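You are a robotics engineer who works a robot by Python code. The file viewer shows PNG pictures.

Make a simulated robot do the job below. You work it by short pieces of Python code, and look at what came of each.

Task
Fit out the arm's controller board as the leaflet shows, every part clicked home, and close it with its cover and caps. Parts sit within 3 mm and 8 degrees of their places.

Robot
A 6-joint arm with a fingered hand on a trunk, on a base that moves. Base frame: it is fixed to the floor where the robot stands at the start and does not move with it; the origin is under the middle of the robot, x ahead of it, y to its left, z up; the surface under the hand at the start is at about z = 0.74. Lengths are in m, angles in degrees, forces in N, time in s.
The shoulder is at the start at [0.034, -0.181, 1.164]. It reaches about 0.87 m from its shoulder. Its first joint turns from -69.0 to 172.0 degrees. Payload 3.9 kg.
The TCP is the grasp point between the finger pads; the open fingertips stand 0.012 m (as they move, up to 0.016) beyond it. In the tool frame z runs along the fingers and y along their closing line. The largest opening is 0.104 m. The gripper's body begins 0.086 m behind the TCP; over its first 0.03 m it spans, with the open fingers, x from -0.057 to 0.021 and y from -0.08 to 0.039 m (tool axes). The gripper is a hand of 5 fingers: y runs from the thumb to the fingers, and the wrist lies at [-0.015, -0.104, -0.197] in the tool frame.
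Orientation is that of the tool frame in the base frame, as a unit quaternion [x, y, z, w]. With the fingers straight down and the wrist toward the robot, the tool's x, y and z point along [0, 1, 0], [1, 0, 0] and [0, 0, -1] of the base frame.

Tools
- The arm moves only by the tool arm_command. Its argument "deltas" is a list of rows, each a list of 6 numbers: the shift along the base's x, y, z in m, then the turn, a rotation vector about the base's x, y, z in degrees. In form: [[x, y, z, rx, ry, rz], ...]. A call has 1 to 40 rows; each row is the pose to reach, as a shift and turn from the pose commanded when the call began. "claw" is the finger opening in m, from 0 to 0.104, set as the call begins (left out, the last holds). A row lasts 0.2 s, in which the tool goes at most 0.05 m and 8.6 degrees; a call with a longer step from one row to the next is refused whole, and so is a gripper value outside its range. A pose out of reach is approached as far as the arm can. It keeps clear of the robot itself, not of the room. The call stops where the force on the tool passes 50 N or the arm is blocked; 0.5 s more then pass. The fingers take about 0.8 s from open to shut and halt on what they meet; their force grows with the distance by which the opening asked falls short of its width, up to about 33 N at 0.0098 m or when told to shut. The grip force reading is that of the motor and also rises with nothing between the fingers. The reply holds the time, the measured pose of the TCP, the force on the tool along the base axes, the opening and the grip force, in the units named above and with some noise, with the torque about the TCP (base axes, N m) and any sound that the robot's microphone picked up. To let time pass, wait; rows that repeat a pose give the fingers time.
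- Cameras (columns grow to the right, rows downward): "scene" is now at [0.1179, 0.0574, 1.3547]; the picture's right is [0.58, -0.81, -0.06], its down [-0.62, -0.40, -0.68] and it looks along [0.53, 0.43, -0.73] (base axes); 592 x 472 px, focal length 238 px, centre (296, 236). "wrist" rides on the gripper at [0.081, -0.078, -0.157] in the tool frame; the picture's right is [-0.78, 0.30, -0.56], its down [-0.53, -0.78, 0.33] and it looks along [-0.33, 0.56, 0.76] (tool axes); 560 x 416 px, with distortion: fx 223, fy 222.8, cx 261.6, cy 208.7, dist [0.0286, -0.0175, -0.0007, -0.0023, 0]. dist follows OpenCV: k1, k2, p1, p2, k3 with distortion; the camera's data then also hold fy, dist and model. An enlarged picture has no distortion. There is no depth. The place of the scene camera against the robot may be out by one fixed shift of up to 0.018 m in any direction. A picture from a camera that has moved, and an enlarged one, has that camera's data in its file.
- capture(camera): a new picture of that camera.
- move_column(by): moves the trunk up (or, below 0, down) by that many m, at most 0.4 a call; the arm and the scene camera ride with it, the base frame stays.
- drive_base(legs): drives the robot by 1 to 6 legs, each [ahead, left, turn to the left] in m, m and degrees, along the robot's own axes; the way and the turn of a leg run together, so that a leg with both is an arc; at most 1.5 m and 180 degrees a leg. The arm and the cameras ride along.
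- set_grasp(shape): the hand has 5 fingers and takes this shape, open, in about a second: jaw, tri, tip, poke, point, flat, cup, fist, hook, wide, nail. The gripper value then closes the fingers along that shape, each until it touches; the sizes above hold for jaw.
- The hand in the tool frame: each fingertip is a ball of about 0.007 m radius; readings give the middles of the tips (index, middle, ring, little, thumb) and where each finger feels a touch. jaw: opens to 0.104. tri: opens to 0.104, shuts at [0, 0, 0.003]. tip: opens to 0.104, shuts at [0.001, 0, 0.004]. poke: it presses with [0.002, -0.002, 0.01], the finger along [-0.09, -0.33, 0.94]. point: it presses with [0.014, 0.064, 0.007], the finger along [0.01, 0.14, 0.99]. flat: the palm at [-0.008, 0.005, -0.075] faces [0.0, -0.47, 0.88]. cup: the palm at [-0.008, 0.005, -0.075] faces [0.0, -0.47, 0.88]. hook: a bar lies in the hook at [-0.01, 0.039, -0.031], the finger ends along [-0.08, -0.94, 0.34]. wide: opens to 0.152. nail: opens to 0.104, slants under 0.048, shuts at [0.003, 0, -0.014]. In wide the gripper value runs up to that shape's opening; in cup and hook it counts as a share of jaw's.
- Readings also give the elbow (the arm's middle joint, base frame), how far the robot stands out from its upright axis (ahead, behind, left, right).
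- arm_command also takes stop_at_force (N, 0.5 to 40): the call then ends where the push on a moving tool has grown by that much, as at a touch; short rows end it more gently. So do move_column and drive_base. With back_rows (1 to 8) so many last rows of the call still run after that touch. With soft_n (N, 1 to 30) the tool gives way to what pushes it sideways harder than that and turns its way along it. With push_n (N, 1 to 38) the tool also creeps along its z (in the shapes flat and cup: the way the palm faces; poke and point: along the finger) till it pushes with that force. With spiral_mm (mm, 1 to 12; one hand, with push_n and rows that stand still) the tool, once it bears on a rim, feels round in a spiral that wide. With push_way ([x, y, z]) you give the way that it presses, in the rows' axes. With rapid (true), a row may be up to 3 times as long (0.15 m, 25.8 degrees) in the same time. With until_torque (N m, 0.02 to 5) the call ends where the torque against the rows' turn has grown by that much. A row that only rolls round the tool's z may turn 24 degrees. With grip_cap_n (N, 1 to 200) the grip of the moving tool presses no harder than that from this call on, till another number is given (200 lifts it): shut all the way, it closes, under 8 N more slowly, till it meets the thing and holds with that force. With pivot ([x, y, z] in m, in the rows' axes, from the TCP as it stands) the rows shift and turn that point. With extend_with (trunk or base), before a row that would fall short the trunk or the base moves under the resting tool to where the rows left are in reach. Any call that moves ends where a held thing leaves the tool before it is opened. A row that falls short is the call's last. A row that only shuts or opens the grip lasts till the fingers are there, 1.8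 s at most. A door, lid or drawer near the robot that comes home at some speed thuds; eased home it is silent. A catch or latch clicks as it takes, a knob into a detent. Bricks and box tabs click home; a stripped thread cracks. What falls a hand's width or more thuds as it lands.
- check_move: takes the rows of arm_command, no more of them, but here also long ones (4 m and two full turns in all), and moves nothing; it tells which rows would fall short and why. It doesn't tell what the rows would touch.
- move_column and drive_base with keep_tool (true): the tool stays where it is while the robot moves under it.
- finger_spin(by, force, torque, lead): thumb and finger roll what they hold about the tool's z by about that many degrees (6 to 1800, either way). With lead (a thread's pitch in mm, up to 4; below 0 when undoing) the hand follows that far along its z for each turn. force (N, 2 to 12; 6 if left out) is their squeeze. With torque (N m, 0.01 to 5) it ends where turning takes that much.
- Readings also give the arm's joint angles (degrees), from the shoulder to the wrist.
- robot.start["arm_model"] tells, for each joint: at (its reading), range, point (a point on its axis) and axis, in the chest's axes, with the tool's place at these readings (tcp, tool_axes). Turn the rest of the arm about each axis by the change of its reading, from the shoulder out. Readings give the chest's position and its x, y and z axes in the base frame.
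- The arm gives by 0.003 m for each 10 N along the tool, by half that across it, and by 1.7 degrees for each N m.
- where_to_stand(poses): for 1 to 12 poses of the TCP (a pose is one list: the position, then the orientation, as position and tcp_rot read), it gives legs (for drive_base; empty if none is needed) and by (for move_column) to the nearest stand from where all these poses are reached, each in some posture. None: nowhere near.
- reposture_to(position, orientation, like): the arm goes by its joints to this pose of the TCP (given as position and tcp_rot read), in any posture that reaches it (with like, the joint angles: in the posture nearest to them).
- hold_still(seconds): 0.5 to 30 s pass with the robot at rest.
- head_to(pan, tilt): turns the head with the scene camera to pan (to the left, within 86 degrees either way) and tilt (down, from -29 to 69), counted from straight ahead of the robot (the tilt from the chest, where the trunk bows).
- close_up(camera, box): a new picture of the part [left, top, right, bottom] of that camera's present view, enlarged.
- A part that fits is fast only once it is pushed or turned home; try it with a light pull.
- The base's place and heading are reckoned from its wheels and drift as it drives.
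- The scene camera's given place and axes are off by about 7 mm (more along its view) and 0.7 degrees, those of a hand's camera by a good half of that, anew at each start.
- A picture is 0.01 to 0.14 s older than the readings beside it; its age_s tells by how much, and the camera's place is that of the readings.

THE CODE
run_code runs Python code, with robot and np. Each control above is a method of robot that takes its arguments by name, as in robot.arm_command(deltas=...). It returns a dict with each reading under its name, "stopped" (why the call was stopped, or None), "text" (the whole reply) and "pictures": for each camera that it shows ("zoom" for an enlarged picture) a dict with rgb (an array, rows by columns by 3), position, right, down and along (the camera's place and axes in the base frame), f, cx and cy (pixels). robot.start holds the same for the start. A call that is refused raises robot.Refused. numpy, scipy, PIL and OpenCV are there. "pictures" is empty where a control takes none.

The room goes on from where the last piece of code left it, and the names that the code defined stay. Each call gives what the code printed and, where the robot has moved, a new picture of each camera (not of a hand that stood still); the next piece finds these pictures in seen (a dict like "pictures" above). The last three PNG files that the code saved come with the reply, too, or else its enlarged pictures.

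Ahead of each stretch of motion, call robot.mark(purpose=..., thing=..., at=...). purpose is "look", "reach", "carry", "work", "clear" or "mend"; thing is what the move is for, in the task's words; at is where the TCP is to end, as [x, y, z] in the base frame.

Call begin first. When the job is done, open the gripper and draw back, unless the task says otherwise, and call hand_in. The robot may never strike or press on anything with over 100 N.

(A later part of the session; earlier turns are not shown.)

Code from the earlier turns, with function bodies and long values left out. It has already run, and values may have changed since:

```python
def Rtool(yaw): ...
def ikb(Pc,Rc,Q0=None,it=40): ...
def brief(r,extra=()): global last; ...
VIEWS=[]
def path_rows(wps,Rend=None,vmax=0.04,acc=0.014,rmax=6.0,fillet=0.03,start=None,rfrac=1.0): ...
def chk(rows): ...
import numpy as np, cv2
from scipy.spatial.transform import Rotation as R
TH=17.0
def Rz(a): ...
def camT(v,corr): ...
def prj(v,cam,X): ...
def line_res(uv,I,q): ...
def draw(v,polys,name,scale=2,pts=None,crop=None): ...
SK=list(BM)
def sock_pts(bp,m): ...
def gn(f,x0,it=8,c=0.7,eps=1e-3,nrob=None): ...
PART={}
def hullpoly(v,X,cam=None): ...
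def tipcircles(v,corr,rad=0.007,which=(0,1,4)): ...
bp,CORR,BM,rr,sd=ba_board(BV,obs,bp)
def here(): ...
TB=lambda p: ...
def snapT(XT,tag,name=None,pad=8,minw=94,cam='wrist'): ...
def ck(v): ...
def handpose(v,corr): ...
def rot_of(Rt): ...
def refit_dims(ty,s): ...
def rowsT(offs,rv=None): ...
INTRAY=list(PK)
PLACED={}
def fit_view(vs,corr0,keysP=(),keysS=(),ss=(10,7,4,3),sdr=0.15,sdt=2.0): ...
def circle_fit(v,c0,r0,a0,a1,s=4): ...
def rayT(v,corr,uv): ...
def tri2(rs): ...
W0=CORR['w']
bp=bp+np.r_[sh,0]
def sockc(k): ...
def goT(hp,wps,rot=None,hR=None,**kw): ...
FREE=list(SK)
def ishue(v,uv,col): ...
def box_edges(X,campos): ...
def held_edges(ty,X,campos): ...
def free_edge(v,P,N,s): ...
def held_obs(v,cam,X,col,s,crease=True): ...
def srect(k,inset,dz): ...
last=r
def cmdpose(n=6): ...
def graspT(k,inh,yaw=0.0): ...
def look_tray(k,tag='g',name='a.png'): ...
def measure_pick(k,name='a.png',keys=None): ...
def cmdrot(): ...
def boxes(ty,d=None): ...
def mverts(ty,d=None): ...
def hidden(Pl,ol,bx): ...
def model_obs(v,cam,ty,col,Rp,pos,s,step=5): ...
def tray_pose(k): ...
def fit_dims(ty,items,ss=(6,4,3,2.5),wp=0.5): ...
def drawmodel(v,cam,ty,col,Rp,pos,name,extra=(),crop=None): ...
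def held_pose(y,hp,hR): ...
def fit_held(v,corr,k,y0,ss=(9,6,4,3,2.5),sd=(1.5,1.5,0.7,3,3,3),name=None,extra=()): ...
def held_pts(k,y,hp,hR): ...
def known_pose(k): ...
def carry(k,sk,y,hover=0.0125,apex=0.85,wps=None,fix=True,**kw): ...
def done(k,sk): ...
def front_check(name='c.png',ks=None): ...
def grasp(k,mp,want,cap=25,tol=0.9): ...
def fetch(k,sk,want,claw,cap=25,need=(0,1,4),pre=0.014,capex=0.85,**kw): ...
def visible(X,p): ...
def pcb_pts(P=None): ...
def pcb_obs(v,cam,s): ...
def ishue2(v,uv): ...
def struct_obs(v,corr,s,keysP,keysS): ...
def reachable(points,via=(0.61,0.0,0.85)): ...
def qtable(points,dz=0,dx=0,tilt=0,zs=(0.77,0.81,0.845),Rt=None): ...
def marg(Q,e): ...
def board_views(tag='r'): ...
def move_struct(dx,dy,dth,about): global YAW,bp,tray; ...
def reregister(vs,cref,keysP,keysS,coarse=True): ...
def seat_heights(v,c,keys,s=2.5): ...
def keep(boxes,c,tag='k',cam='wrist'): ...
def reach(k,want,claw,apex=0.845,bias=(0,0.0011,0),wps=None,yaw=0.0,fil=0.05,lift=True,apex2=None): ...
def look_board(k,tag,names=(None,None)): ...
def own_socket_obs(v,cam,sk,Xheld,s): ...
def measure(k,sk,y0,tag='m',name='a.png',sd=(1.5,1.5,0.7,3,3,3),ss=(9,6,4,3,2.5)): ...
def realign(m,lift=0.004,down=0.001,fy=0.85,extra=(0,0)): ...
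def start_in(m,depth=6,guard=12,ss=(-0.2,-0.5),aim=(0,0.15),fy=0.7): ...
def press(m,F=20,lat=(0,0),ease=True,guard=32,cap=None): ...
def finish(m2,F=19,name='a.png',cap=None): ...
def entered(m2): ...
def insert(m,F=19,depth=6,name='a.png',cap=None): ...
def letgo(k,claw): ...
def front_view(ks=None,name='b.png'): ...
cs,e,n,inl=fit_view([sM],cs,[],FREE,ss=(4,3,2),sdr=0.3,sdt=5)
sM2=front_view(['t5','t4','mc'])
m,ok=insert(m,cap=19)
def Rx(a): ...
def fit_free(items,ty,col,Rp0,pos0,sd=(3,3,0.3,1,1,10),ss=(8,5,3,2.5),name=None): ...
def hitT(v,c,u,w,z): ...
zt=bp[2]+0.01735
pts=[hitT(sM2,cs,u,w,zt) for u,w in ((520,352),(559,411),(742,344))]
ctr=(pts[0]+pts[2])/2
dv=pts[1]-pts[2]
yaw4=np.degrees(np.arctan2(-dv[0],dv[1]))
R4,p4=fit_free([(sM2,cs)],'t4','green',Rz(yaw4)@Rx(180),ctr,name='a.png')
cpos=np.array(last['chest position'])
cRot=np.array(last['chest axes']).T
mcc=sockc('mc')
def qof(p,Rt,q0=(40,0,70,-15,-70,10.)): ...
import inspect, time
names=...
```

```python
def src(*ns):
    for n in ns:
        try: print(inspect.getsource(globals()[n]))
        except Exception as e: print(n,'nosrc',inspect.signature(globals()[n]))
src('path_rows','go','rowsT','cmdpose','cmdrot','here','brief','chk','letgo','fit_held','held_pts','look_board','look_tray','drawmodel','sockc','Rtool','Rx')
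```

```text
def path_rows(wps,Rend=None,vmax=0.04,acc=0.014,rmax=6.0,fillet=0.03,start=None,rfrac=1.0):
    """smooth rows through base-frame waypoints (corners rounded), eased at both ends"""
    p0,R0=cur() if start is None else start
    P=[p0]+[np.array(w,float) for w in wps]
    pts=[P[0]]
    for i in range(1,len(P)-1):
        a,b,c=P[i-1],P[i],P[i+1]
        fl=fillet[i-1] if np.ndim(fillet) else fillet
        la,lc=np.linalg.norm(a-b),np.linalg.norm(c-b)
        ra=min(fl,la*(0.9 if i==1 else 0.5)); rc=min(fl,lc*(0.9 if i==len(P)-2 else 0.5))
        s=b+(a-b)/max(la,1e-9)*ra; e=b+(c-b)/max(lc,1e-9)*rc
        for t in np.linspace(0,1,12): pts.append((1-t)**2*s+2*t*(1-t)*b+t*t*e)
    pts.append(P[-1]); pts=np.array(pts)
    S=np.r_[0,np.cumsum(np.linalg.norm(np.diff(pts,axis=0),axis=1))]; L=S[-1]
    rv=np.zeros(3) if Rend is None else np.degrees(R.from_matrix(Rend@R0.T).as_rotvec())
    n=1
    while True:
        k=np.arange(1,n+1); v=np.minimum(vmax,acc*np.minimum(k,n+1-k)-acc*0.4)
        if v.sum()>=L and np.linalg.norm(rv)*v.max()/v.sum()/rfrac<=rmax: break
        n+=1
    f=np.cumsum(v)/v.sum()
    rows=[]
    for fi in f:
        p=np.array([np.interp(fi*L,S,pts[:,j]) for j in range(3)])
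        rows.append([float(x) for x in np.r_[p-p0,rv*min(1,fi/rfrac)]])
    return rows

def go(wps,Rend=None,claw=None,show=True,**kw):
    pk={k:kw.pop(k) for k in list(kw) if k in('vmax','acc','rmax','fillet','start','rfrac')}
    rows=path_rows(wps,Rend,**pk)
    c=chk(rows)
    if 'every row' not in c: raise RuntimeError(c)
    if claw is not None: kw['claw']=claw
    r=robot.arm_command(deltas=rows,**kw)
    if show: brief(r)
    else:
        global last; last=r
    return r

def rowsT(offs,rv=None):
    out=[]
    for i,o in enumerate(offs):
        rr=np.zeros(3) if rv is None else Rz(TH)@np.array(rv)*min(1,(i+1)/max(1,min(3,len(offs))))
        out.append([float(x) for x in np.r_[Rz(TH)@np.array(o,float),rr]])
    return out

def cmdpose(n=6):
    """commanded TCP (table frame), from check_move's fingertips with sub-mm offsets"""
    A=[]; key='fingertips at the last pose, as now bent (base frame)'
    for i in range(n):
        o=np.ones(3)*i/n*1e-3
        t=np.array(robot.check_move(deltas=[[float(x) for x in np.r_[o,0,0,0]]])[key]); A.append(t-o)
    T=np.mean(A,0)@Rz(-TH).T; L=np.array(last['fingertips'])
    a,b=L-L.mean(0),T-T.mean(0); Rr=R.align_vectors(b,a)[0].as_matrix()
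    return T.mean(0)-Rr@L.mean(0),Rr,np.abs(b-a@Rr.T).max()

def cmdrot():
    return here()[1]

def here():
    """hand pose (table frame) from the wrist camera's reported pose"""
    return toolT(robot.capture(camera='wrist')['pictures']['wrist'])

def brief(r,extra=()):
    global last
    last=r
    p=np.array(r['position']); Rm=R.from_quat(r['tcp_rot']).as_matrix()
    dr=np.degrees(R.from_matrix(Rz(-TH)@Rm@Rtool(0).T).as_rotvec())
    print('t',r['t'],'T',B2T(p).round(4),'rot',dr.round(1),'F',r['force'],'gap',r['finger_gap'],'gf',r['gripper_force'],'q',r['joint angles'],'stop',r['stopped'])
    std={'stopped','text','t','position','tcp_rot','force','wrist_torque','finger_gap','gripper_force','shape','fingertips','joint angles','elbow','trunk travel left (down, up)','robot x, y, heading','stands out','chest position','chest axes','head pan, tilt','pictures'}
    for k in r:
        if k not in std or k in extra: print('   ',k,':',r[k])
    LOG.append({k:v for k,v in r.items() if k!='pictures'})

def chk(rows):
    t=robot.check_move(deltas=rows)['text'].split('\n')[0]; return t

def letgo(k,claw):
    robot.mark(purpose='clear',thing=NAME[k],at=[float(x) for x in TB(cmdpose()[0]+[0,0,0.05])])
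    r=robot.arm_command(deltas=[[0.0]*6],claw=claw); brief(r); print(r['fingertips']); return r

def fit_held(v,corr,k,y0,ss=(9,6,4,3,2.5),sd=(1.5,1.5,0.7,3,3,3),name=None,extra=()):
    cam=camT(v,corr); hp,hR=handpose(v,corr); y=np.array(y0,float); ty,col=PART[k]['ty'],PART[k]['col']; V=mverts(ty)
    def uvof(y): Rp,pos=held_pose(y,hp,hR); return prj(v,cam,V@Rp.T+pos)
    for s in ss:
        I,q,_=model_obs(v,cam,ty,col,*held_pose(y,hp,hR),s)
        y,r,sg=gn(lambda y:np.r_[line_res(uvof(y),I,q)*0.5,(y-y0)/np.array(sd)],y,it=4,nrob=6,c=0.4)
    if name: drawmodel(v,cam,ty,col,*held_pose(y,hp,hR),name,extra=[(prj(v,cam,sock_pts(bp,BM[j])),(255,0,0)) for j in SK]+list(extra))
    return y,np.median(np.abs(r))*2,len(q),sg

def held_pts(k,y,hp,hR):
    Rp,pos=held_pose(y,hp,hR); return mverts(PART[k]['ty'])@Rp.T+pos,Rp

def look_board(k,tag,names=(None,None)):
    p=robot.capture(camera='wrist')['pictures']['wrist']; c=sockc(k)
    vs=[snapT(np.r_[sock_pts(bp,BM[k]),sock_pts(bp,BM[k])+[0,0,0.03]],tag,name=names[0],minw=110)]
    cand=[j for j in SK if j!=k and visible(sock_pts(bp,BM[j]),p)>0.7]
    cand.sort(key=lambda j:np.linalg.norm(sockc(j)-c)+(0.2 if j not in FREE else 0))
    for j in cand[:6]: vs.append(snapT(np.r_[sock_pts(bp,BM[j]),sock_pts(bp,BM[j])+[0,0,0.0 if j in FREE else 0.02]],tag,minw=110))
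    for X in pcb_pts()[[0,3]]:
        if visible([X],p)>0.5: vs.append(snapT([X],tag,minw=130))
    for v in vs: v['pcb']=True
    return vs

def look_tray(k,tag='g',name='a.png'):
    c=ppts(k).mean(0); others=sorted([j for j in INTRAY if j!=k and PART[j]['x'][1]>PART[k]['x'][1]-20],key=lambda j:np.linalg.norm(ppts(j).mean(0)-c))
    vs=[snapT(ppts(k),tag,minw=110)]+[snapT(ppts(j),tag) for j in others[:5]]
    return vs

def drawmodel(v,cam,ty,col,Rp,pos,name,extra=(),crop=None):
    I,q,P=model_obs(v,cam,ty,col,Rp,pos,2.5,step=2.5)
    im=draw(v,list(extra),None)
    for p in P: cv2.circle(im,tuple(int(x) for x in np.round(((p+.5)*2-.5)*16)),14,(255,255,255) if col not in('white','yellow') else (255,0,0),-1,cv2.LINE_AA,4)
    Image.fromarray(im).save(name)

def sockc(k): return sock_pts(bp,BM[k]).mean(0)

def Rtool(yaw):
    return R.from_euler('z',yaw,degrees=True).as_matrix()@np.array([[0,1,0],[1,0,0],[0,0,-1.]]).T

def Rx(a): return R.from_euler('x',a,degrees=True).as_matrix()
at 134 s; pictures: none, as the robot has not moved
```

```python
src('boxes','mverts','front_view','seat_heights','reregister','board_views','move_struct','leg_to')
for k in ['mc','d1','d2','d3','d4','t3','t5','t2','t4','r1','r2','r3','f1','f2','f3','f4']: print(k,(sockc(k)*1e3).round(1))
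for ty in set(p['ty'] for p in PART.values()): print(ty,boxes(ty))
print(last['text'])
```

```text
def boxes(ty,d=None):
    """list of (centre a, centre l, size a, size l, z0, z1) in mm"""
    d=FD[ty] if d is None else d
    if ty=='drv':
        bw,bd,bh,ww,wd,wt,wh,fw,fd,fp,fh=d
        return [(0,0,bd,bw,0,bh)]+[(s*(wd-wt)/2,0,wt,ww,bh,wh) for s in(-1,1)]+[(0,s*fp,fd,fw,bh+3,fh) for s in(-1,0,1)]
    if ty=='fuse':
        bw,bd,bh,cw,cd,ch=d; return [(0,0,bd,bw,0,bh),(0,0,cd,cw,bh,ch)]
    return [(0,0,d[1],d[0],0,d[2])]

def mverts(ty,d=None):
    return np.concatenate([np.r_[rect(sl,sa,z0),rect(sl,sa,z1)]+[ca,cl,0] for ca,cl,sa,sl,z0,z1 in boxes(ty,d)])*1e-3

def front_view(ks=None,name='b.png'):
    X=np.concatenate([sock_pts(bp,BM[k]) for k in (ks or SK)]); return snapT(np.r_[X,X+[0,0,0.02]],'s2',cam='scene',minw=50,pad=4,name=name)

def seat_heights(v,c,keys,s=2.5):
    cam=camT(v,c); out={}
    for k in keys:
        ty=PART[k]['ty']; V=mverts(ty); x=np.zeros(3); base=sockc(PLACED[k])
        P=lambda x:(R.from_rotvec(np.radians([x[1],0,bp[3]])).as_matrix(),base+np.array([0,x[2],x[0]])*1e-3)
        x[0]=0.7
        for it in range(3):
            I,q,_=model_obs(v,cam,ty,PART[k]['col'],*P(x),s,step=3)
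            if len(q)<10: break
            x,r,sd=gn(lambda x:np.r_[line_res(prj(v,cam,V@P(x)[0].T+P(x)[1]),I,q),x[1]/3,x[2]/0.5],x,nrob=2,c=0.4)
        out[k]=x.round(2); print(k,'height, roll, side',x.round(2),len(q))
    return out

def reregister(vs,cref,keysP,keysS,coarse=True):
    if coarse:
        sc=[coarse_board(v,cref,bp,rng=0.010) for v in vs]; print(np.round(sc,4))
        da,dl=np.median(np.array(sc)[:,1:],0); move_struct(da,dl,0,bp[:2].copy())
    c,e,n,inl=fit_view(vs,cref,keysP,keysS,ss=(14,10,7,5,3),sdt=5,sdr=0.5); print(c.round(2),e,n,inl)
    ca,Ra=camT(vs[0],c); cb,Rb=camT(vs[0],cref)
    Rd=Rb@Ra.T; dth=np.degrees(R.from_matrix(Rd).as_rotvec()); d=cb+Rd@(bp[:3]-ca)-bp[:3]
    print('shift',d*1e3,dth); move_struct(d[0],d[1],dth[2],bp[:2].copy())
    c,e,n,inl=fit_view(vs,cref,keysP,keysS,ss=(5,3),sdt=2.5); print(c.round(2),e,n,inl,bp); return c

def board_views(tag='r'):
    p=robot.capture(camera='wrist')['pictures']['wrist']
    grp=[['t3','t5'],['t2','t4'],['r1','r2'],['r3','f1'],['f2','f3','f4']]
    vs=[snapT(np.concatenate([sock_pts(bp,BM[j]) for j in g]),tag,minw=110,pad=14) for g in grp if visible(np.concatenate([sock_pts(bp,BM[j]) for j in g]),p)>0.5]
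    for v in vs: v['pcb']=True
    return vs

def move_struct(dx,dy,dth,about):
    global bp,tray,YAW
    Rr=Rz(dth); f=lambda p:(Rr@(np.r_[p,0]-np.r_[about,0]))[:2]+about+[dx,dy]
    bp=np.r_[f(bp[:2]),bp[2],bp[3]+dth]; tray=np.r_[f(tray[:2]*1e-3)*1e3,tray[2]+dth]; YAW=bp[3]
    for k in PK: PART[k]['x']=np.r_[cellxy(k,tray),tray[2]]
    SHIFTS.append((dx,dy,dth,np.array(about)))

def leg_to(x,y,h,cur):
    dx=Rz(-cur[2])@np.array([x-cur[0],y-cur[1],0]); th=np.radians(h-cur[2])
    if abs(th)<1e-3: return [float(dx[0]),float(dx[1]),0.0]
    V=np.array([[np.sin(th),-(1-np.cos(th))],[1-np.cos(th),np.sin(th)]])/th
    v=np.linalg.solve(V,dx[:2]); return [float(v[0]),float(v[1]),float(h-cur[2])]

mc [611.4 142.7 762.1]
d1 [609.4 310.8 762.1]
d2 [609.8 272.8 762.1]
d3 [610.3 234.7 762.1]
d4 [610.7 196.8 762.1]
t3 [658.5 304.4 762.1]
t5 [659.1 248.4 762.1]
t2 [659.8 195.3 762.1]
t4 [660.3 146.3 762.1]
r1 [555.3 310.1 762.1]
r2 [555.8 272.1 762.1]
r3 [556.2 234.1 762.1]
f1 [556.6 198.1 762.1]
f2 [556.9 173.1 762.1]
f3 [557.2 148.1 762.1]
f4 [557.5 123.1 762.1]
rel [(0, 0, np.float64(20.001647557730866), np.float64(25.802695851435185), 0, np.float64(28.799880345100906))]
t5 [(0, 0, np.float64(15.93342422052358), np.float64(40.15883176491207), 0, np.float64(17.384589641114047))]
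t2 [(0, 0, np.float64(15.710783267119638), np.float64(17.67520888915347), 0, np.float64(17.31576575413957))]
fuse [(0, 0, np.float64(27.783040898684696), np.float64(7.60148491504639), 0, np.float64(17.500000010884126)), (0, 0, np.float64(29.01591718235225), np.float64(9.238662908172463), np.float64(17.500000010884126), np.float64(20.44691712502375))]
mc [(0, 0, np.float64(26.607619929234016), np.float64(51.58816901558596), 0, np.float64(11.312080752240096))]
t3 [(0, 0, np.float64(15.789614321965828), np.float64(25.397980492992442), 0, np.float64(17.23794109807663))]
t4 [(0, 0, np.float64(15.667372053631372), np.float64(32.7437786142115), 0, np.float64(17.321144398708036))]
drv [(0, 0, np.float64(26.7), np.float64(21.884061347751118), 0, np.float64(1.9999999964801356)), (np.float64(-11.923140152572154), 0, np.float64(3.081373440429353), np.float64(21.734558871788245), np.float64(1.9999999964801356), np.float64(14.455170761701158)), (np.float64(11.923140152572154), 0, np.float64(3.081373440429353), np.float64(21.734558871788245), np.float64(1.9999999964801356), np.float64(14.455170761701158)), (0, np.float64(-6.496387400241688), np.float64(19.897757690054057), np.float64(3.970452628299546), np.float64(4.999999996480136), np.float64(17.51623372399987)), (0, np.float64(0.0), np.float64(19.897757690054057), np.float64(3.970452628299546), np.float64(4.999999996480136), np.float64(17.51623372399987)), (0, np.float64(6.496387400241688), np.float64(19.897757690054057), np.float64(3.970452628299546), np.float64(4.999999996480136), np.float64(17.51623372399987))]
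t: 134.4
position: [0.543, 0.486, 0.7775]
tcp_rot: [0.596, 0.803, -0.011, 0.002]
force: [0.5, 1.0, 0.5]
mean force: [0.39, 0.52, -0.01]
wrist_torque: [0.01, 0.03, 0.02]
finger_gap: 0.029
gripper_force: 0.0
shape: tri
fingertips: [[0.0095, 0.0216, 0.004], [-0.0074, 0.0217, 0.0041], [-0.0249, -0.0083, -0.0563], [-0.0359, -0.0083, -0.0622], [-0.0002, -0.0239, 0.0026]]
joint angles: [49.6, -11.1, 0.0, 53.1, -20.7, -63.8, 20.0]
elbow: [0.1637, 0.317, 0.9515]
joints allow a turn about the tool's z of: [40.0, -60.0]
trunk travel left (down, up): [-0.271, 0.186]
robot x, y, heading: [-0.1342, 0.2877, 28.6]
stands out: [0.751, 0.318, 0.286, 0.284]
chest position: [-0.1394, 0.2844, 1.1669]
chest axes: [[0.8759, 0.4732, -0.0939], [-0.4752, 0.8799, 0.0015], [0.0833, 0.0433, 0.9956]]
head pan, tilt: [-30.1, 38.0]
at 134 s; pictures: none, as the robot has not moved
```

```python
hp,hR=here()
camp=hp+hR@np.array([0.081,-0.078,-0.157]); print(camp)
z=snapT([camp+d for d in ([.05,.05,.05],[-.05,-.05,-.05],[.05,-.05,0],[-.05,.05,0])],'x',name='a.png',cam='scene',minw=60)
z2=front_view(['t2','t4','mc','d4'],name='b.png')
print(R4.round(3),p4)
for tl in (-35,-40,-45):
    Rt=Rz(14)@Rx(tl)@Rtool(0); g=np.array([p4[0],p4[1],0.773])-Rt@[0.001,0,0.004]
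    print(tl,g,'cam',g+Rt@[0.081,-0.078,-0.157],qof(g,Rt))
print(SK if not isinstance(SK,dict) else list(SK), BM['t4'],BM['t2'],BM['f1'],BM['r1'])
```

```text
[0.5844 0.3901 0.9325]
[[ 0.97   0.242  0.009]
 [ 0.242 -0.97  -0.001]
 [ 0.009  0.003 -1.   ]] [0.6606 0.1929 0.7794]
-35 [0.6602 0.1944 0.7769] cam [0.5467 0.3272 0.859 ] (array([ 42.,  -8.,  56., -41., -57.,  -1.]), np.float64(9.0))
-40 [0.6601 0.1947 0.7767] cam [0.545  0.3339 0.8449] (array([ 42.,  -9.,  54., -48., -55.,   1.]), np.float64(8.0))
-45 [0.6601 0.195  0.7765] cam [0.5437 0.3394 0.8303] (array([ 42.,  -9.,  51., -55., -54.,   5.]), np.float64(7.0))
['t3', 't5', 't2', 't4', 'd1', 'd2', 'd3', 'd4', 'mc', 'r1', 'r2', 'r3', 'f1', 'f2', 'f3', 'f4'] [ 0.0552 -0.0749  0.035   0.0161] [ 0.0552 -0.0259  0.0199  0.0161] [-0.0479 -0.022   0.0109  0.03  ] [-0.0479  0.09    0.0269  0.02  ]
at 134 s; pictures: a.png, b.png
```

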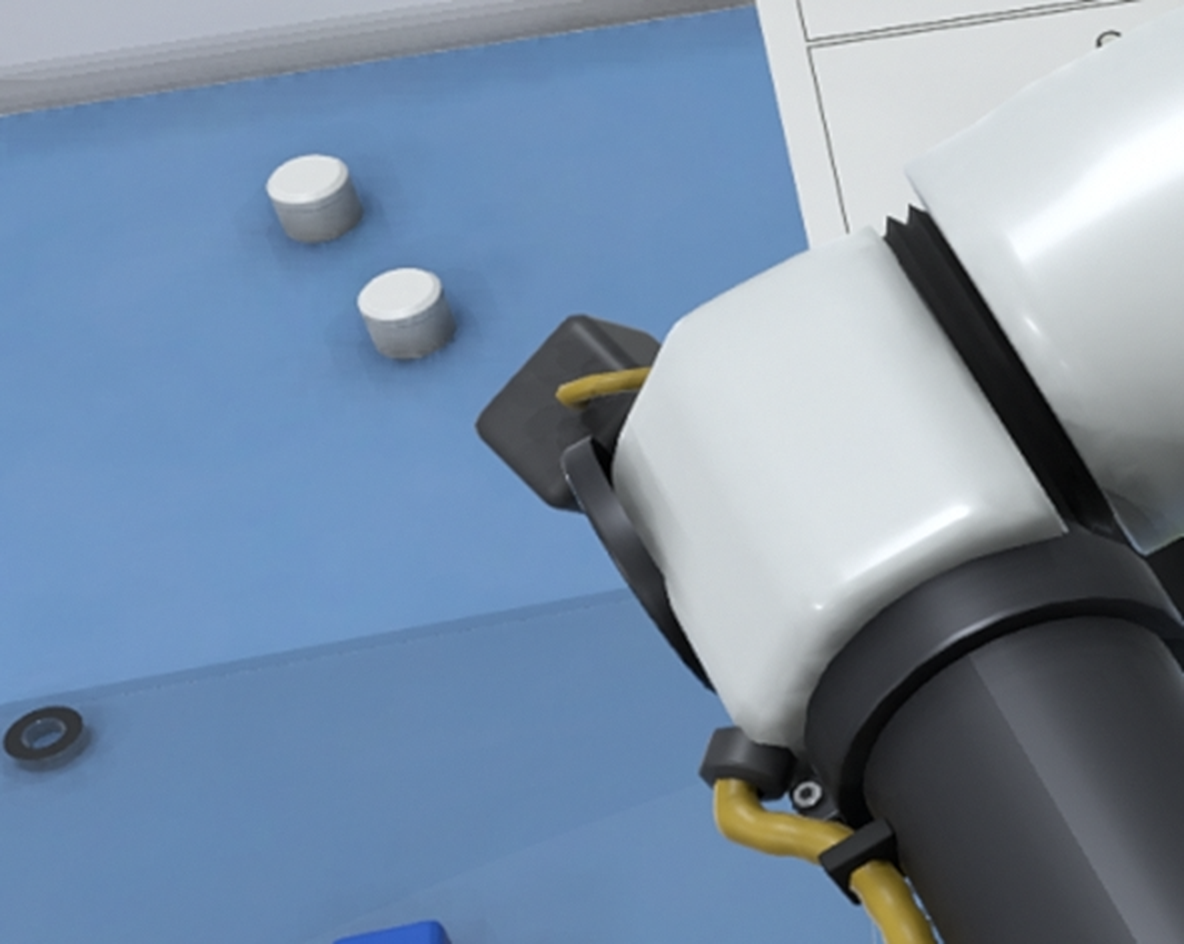

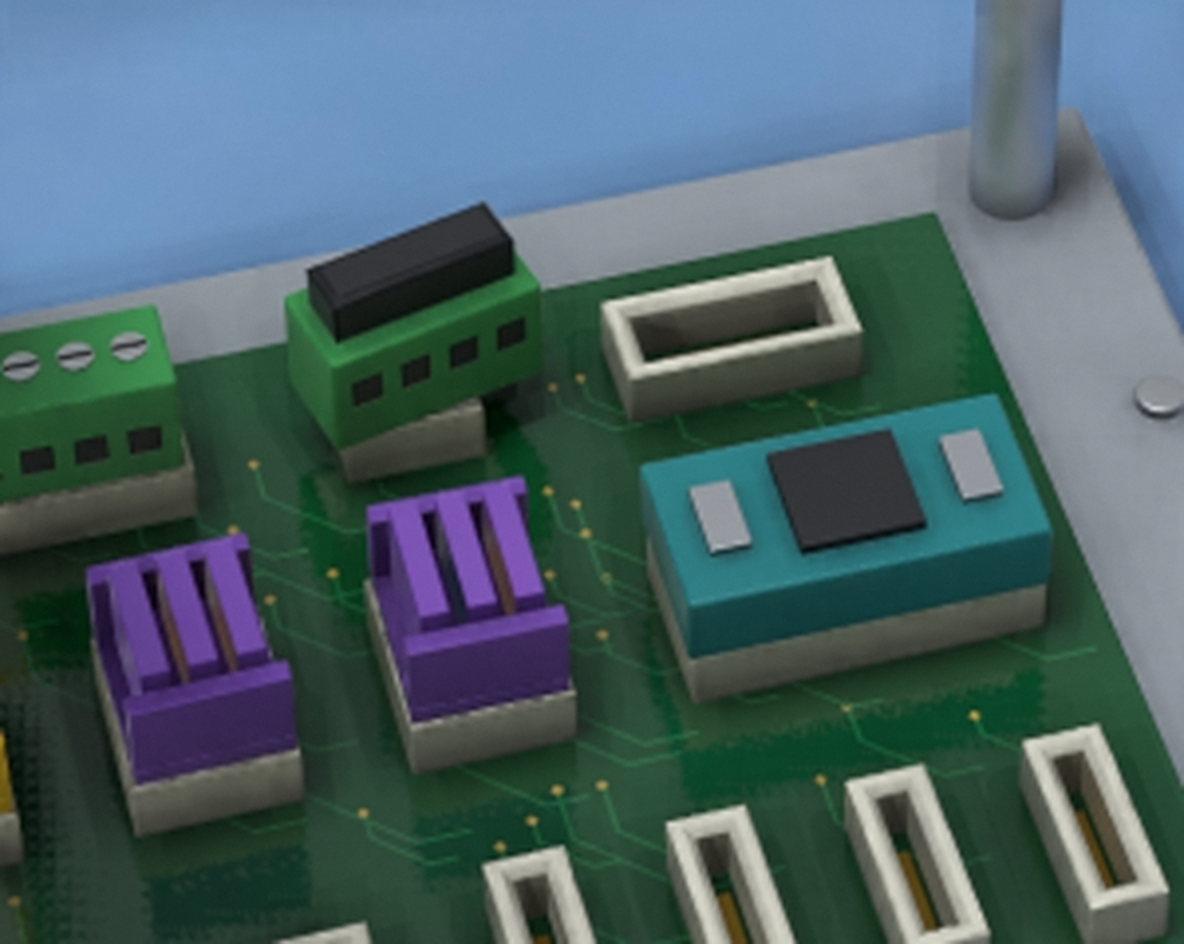

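```python
TL=-38
def moveT(W,Rt,claw=None,r0=1,r1=4,fil=0.04,hp0=None,pivot=None,**kw):
    """flowing rows through table waypoints from the commanded pose; the turn runs between row r0 and r1 rows before the end"""
    cp_=cmdpose()[0] if hp0 is None else hp0; hR=cmdrot()
    rv=TB(np.degrees(R.from_matrix(Rt@hR.T).as_rotvec())); ang=np.linalg.norm(rv)
    pk={k:kw.pop(k) for k in list(kw) if k in('vmax','acc')}; vm=pk.get('vmax',0.04); ac=pk.get('acc',0.014)
    while True:
        rows=path_rows([TB(w) for w in W],None,start=(TB(cp_),Rz(TH)@hR),fillet=fil if np.ndim(fil) else [fil]*len(W),vmax=vm,acc=ac)
        n=len(rows); m=n-1-r0-r1
        if ang<1e-6 or (m>=1 and ang/m*(1.25 if m>3 else 1)<=8.2): break
        vm*=0.93; ac*=0.93
    for i,row in enumerate(rows):
        u=np.clip((i-r0)/max(m,1),0,1); u=0.5*u+0.5*(3*u*u-2*u**3) if m>3 else u
        row[3:]=[float(x) for x in rv*u]
    c=chk(rows)
    if 'every row' not in c: raise RuntimeError(c)
    if claw is not None: kw['claw']=claw
    print(n,'rows'); r=robot.arm_command(deltas=rows,**kw); brief(r); return r
Rg1=Rz(14)@Rx(TL)@Rtool(0); TIP=np.array([0.001,0,0.004])
g1=np.array([p4[0],p4[1],0.7725])-Rg1@TIP
pre=g1-Rg1[:,2]*0.055
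print(g1,pre,qof(pre,Rg1))
for tl in (TL+90,):
    Rt=Rz(bp[3])@Rx(tl)@Rtool(0); print(qof(sockc('mc')+[0,0,0.03],Rt),qof(sockc('mc')+[0,0,0.07],Rt))
robot.mark(purpose='mend',thing='4-pole terminal lying upside down',at=[float(x) for x in TB(g1)])
cp_=cmdpose()[0]
r=moveT([np.r_[cp_[:2],0.83],pre+[0,0,0.008]],Rg1,r0=2,r1=0,fil=0.03)
r=robot.set_grasp(shape='tip'); brief(r); print(r['fingertips'])
```

```text
[0.6602 0.1945 0.7763] [0.652  0.2274 0.8196] (array([ 44., -13.,  60., -47., -62.,  -3.]), np.float64(4.0))
(array([ 29.,  30.,  75.,  72., -58.,  13.]), np.float64(35.0)) (array([ 29.,  32.,  81.,  70., -60.,  19.]), np.float64(34.0))
10 rows
t 137.3 T [0.6521 0.2273 0.8264] rot [-37.9  -4.5  13.2] F [-0.7, -0.4, 0.2] gap 0.029 gf 0.0 q [44.0, -13.3, 0.0, 61.5, -47.1, -64.1, -3.9] stop None
    joints allow a turn about the tool's z of : [60.0, -80.0]
t 138.2 T [0.6521 0.2274 0.8265] rot [-37.9  -4.5  13.2] F [-0.5, -0.1, 0.3] gap 0.0913 gf 0.1 q [43.9, -13.3, 0.0, 61.5, -47.1, -64.1, -3.9] stop None
[[0.0011, 0.0585, 0.0017], [-0.0094, -0.004, -0.0466], [-0.0247, -0.0068, -0.0559], [-0.0359, -0.0083, -0.0622], [-0.0002, -0.0587, 0.0017]]
at 139 s; pictures: scene, wrist
```

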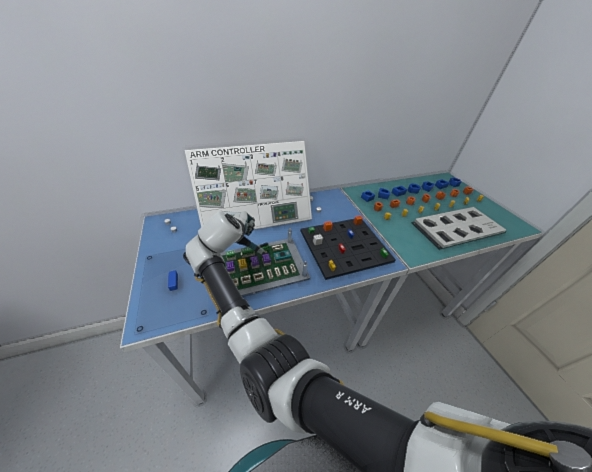

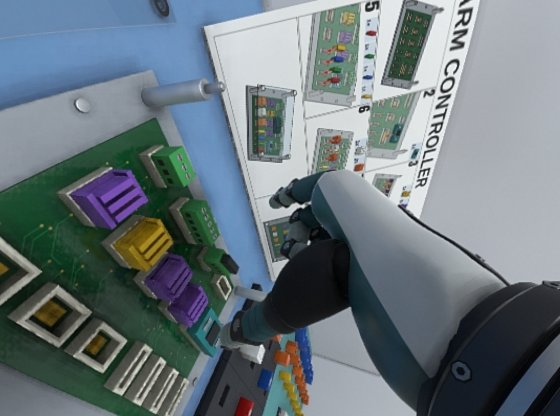

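```python
def handfix(near,excl=(),tag='h'):
    """hand pose against the board from the wrist camera"""
    p=robot.capture(camera='wrist')['pictures']['wrist']
    vs=[snapT(near,tag,minw=110)]
    cand=[j for j in SK if j not in excl and visible(sock_pts(bp,BM[j]),p)>0.7]
    cand.sort(key=lambda j:np.linalg.norm(sockc(j)-np.mean(near,0))+(0.2 if j not in FREE else 0))
    for j in cand[:7]: vs.append(snapT(np.r_[sock_pts(bp,BM[j]),sock_pts(bp,BM[j])+[0,0,0.0 if j in FREE else 0.02]],tag,minw=110))
    for v in vs: v['pcb']=True
    fr=[j for j in FREE if j not in excl]
    c,e,n,inl=fit_view(vs,W0,[j for j in PLACED if PLACED[j] not in excl],fr,ss=(14,9,5,3),sdt=2.5)
    hp,hR=handpose(vs[0],c); cp_=cmdpose()[0]
    print('view',c.round(2),round(e,2),n,round(inl,2),'hand',hp,rot_of(hR).round(1),'hand-cmd',((hp-cp_)*1e3).round(1))
    del VIEWS[:-12]
    return vs,c,hp,hR
V4=mverts('t4')
vs,c,hp,hR=handfix(V4@R4.T+p4,excl=('t2',))
R4n,p4n=fit_free([(vs[0],c)],'t4','green',R4,p4,sd=(1.5,1.5,0.3,1,1,4),name='a.png')
print(p4n,R.from_matrix(R4n@Rx(180)).as_rotvec(degrees=True))
```

```text
view [-0.18 -0.1  -0.38 -0.44 -3.42  6.1 ] 0.64 1660 0.67 hand [0.6511 0.2273 0.8281] [-38.   -4.3  13.5] hand-cmd [-0.5 -0.3  0.6]
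fit [-0.08 -0.5  -0.05 -0.82  0.08 -0.39] 0.27 191 [0.22 0.33 0.25 0.3  0.33 0.24]
[0.6605 0.1924 0.7793] [-0.9083 -0.349  13.6422]
at 153 s; pictures: scene, wrist, a.png
```

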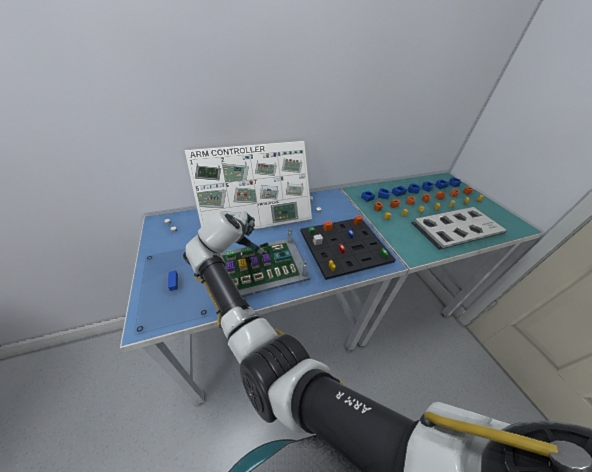

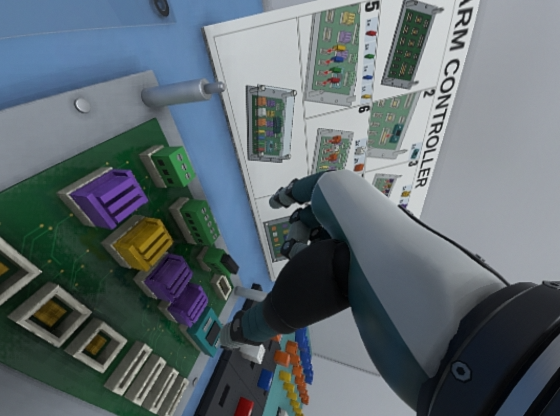

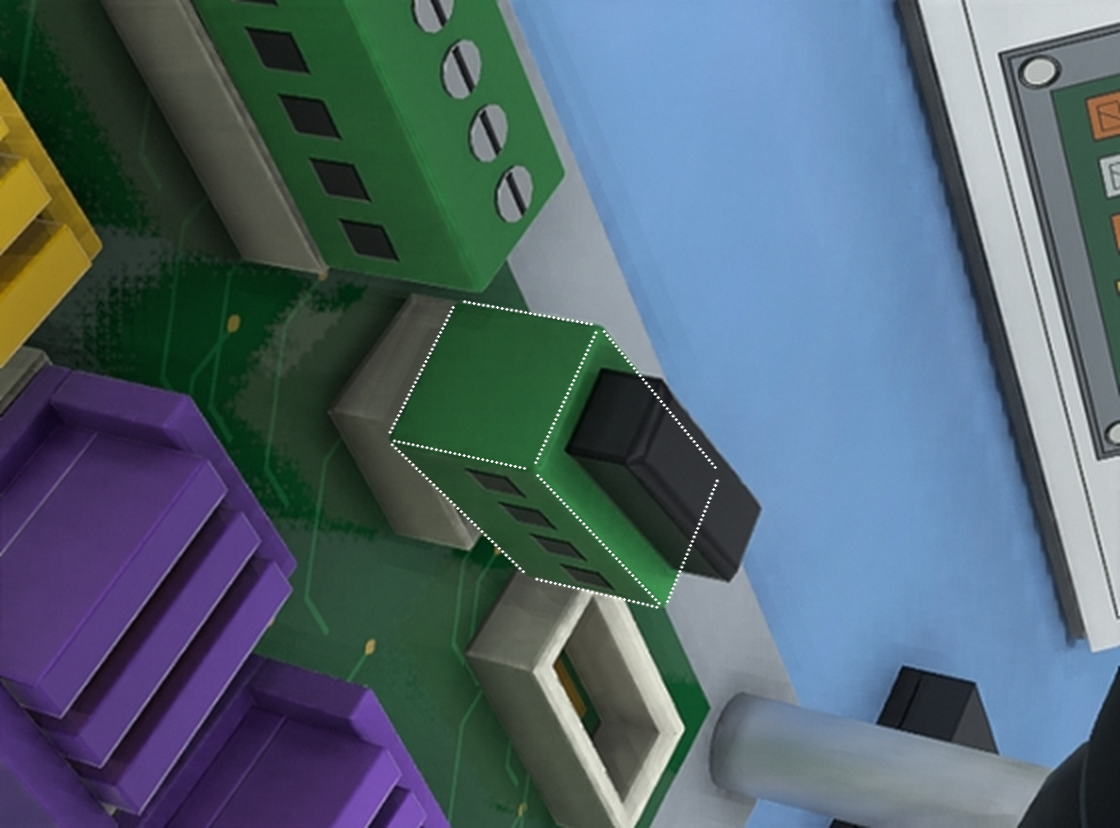

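```python
g1=np.array([p4n[0],p4n[1],0.7722])-Rg1@TIP
d=g1-hp
fr=[0.08,0.2,0.38,0.58,0.77,0.92,1.0]
offs=[d*f+np.array([d[0],d[1],0])*min(f,1-f)*0.4 for f in fr]
rows=rowsT(offs); print(chk(rows))
r=robot.arm_command(deltas=rows,claw=0.029); brief(r); print(r['fingertips'])
v=snapT(V4@R4n.T+p4n,'x',minw=110)
hp2,hR2=handpose(v,c); print(hp2,g1)
draw(v,[(u,(255,0,0)) for u in tipcircles(v,W0)]+[(hullpoly(v,V4@R4n.T+p4n,camT(v,c)),(255,255,255))],'a.png')
z2=front_view(['t2','t4','mc','d4'],name='b.png')
```

```text
every row is in reach
t 156.9 T [0.6609 0.1941 0.7757] rot [-38.   -4.4  13.1] F [0.7, 1.2, -0.5] gap 0.0282 gf 0.1 q [42.3, -8.5, 0.0, 55.1, -45.4, -56.7, 0.5] stop None
    joints allow a turn about the tool's z of : [50.0, -70.0]
[[0.0001, 0.0209, 0.0039], [-0.0095, -0.004, -0.0467], [-0.0252, -0.0071, -0.0546], [-0.0357, -0.0082, -0.061], [0.0004, -0.0216, 0.003]]
[0.6605 0.1934 0.7751] [0.6601 0.194  0.776 ]
at 157 s; pictures: scene, wrist, a.png, b.png
```

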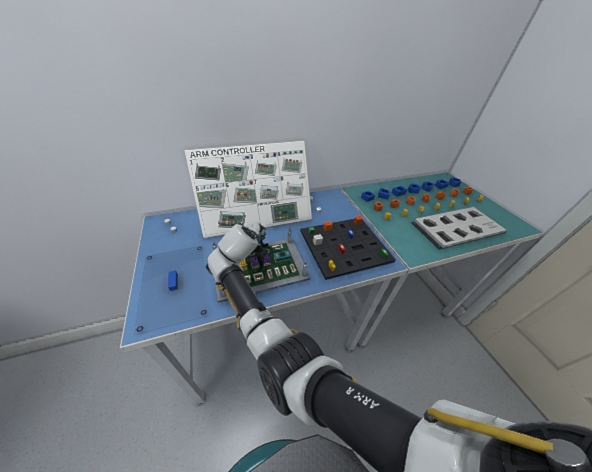

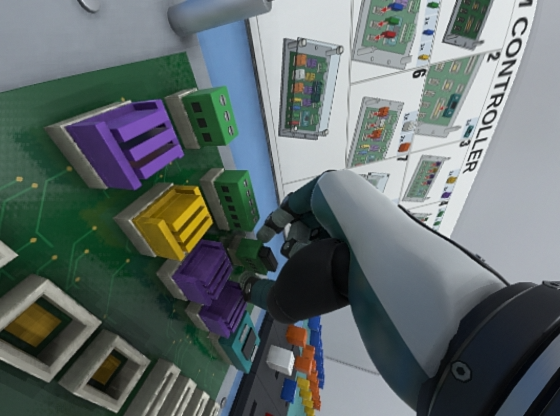

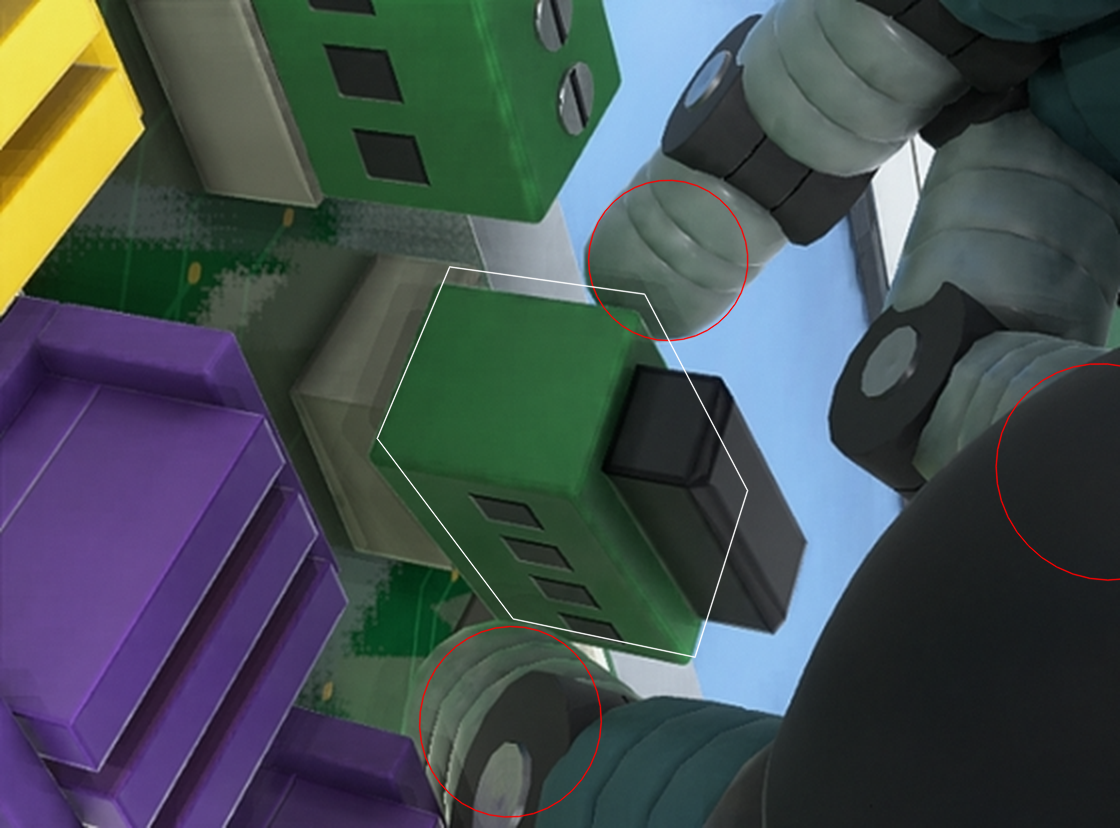

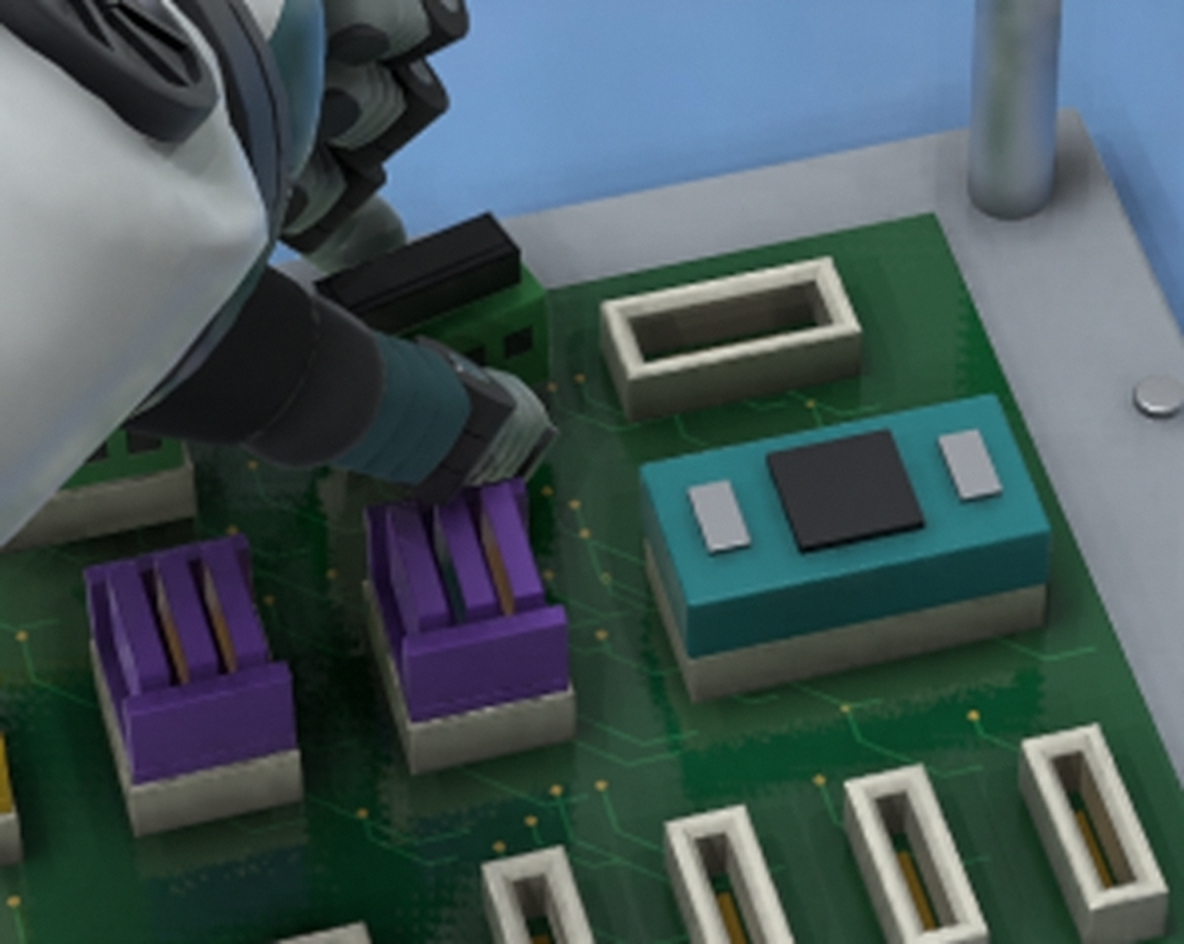

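```python
vs,c,hp,hR=handfix(V4@R4n.T+p4n,excl=('t2',))
R4m,p4m=fit_free([(vs[0],c)],'t4','green',R4n,p4n,sd=(2.5,2.5,1,4,4,5),ss=(12,8,5,3,2.5),name='c.png')
print(p4m,R.from_matrix(R4m@Rx(180)).as_rotvec(degrees=True))
print('tips in part',[(R4m.T@(hp+hR@np.array(last['fingertips'][i])-p4m)*1e3).round(1) for i in (0,4)])
```

```text
view [-0.24 -0.06 -0.37 -0.45 -2.76  6.18] 0.79 2516 0.6 hand [0.6601 0.1927 0.7753] [-38.   -4.3  13.4] hand-cmd [-0.6 -1.5 -0.3]
fit [-1.84 -0.66  0.22  1.27  1.81  1.41] 0.5 212 [0.32 0.42 0.24 0.23 0.38 0.24]
[0.6587 0.1918 0.7796] [ 0.5751  1.2943 15.062 ]
tips in part [array([22.6,  2.3,  7. ]), array([-19.9,   0.6,   7.2])]
at 157 s; pictures: scene, wrist, c.png
```

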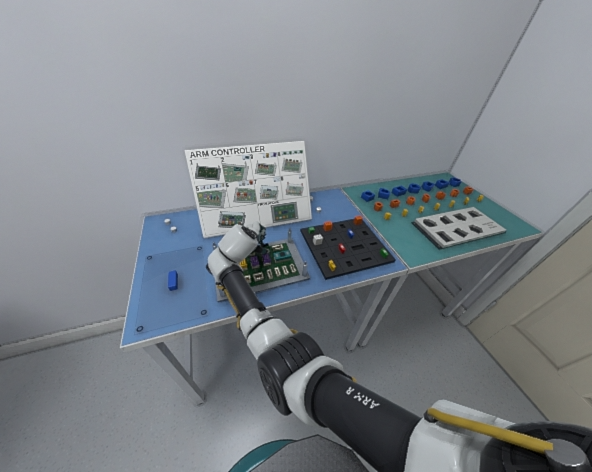

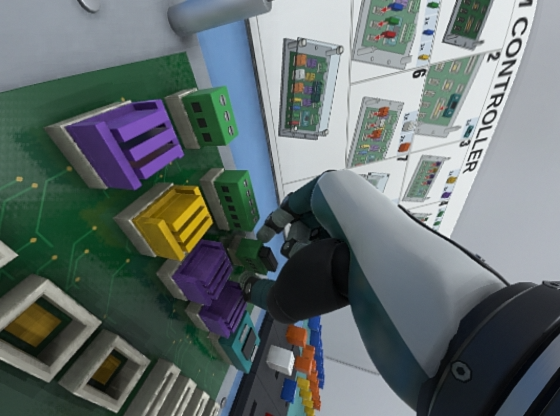

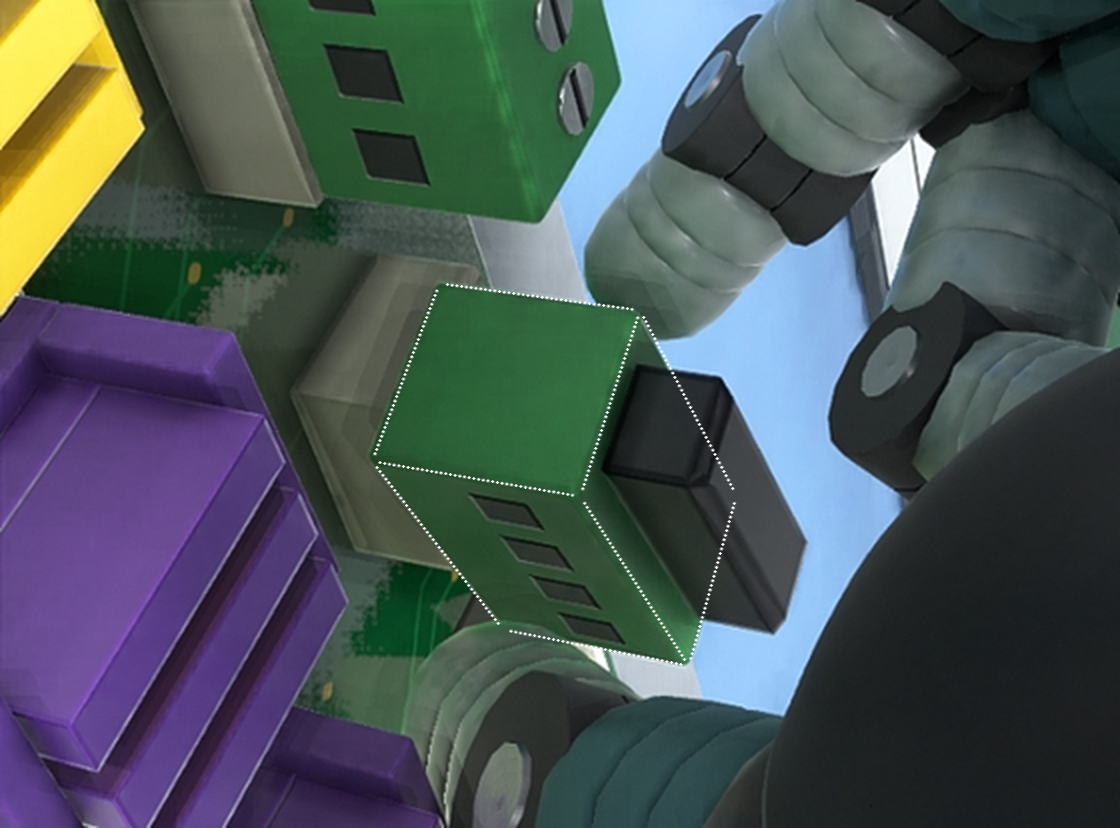

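```python
d=-R4m[:,0]*0.001
r=robot.arm_command(deltas=rowsT([d,d,d]),claw=0.0,grip_cap_n=12); brief(r); print(r['fingertips'])
vs,c,hp,hR=handfix(V4@R4m.T+p4m,excl=('t2',))
R4h,p4h=fit_free([(vs[0],c)],'t4','green',R4m,p4m,sd=(2.5,2.5,1,4,4,5),ss=(12,8,5,3,2.5),name='a.png')
print(p4h,R.from_matrix(R4h@Rx(180)).as_rotvec(degrees=True))
print('tips in part',[(R4h.T@(hp+hR@np.array(last['fingertips'][i])-p4h)*1e3).round(1) for i in (0,4)])
```

```text
t 158.8 T [0.6594 0.1949 0.7745] rot [-37.9  -4.5  13.2] F [-0.4, -0.1, 0.3] gap 0.0131 gf 11.7 q [42.1, -8.6, 0.0, 55.4, -45.3, -56.7, 0.4] stop None
    mean force : [-0.22, -0.17, 0.22]
    touch : [[0.0005, 0.0088, 0.004], None, None, None, [-0.0003, -0.0065, 0.0033]]
    joints allow a turn about the tool's z of : [60.0, -70.0]
[[0.0011, 0.0134, 0.0042], [-0.0087, -0.0027, -0.0564], [-0.0248, -0.0056, -0.064], [-0.0357, -0.0073, -0.0681], [0.0002, -0.0133, 0.0027]]
view [-0.23  0.04 -0.42  0.2  -3.6   6.19] 0.72 2529 0.62 hand [0.6595 0.1925 0.7754] [-38.1  -4.4  13.3] hand-cmd [-0.3 -1.5 -0. ]
fit [ 0.8   0.53 -0.48  1.51  3.28 -2.5 ] 0.26 143 [0.62 0.6  0.48 0.62 0.55 0.72]
[0.6595 0.1923 0.7791] [ 2.5352  4.3429 12.5609]
tips in part [array([14. ,  1.6,  6.7]), array([-12.8,   1.9,   6.7])]
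at 159 s; pictures: scene, wrist, a.png
```

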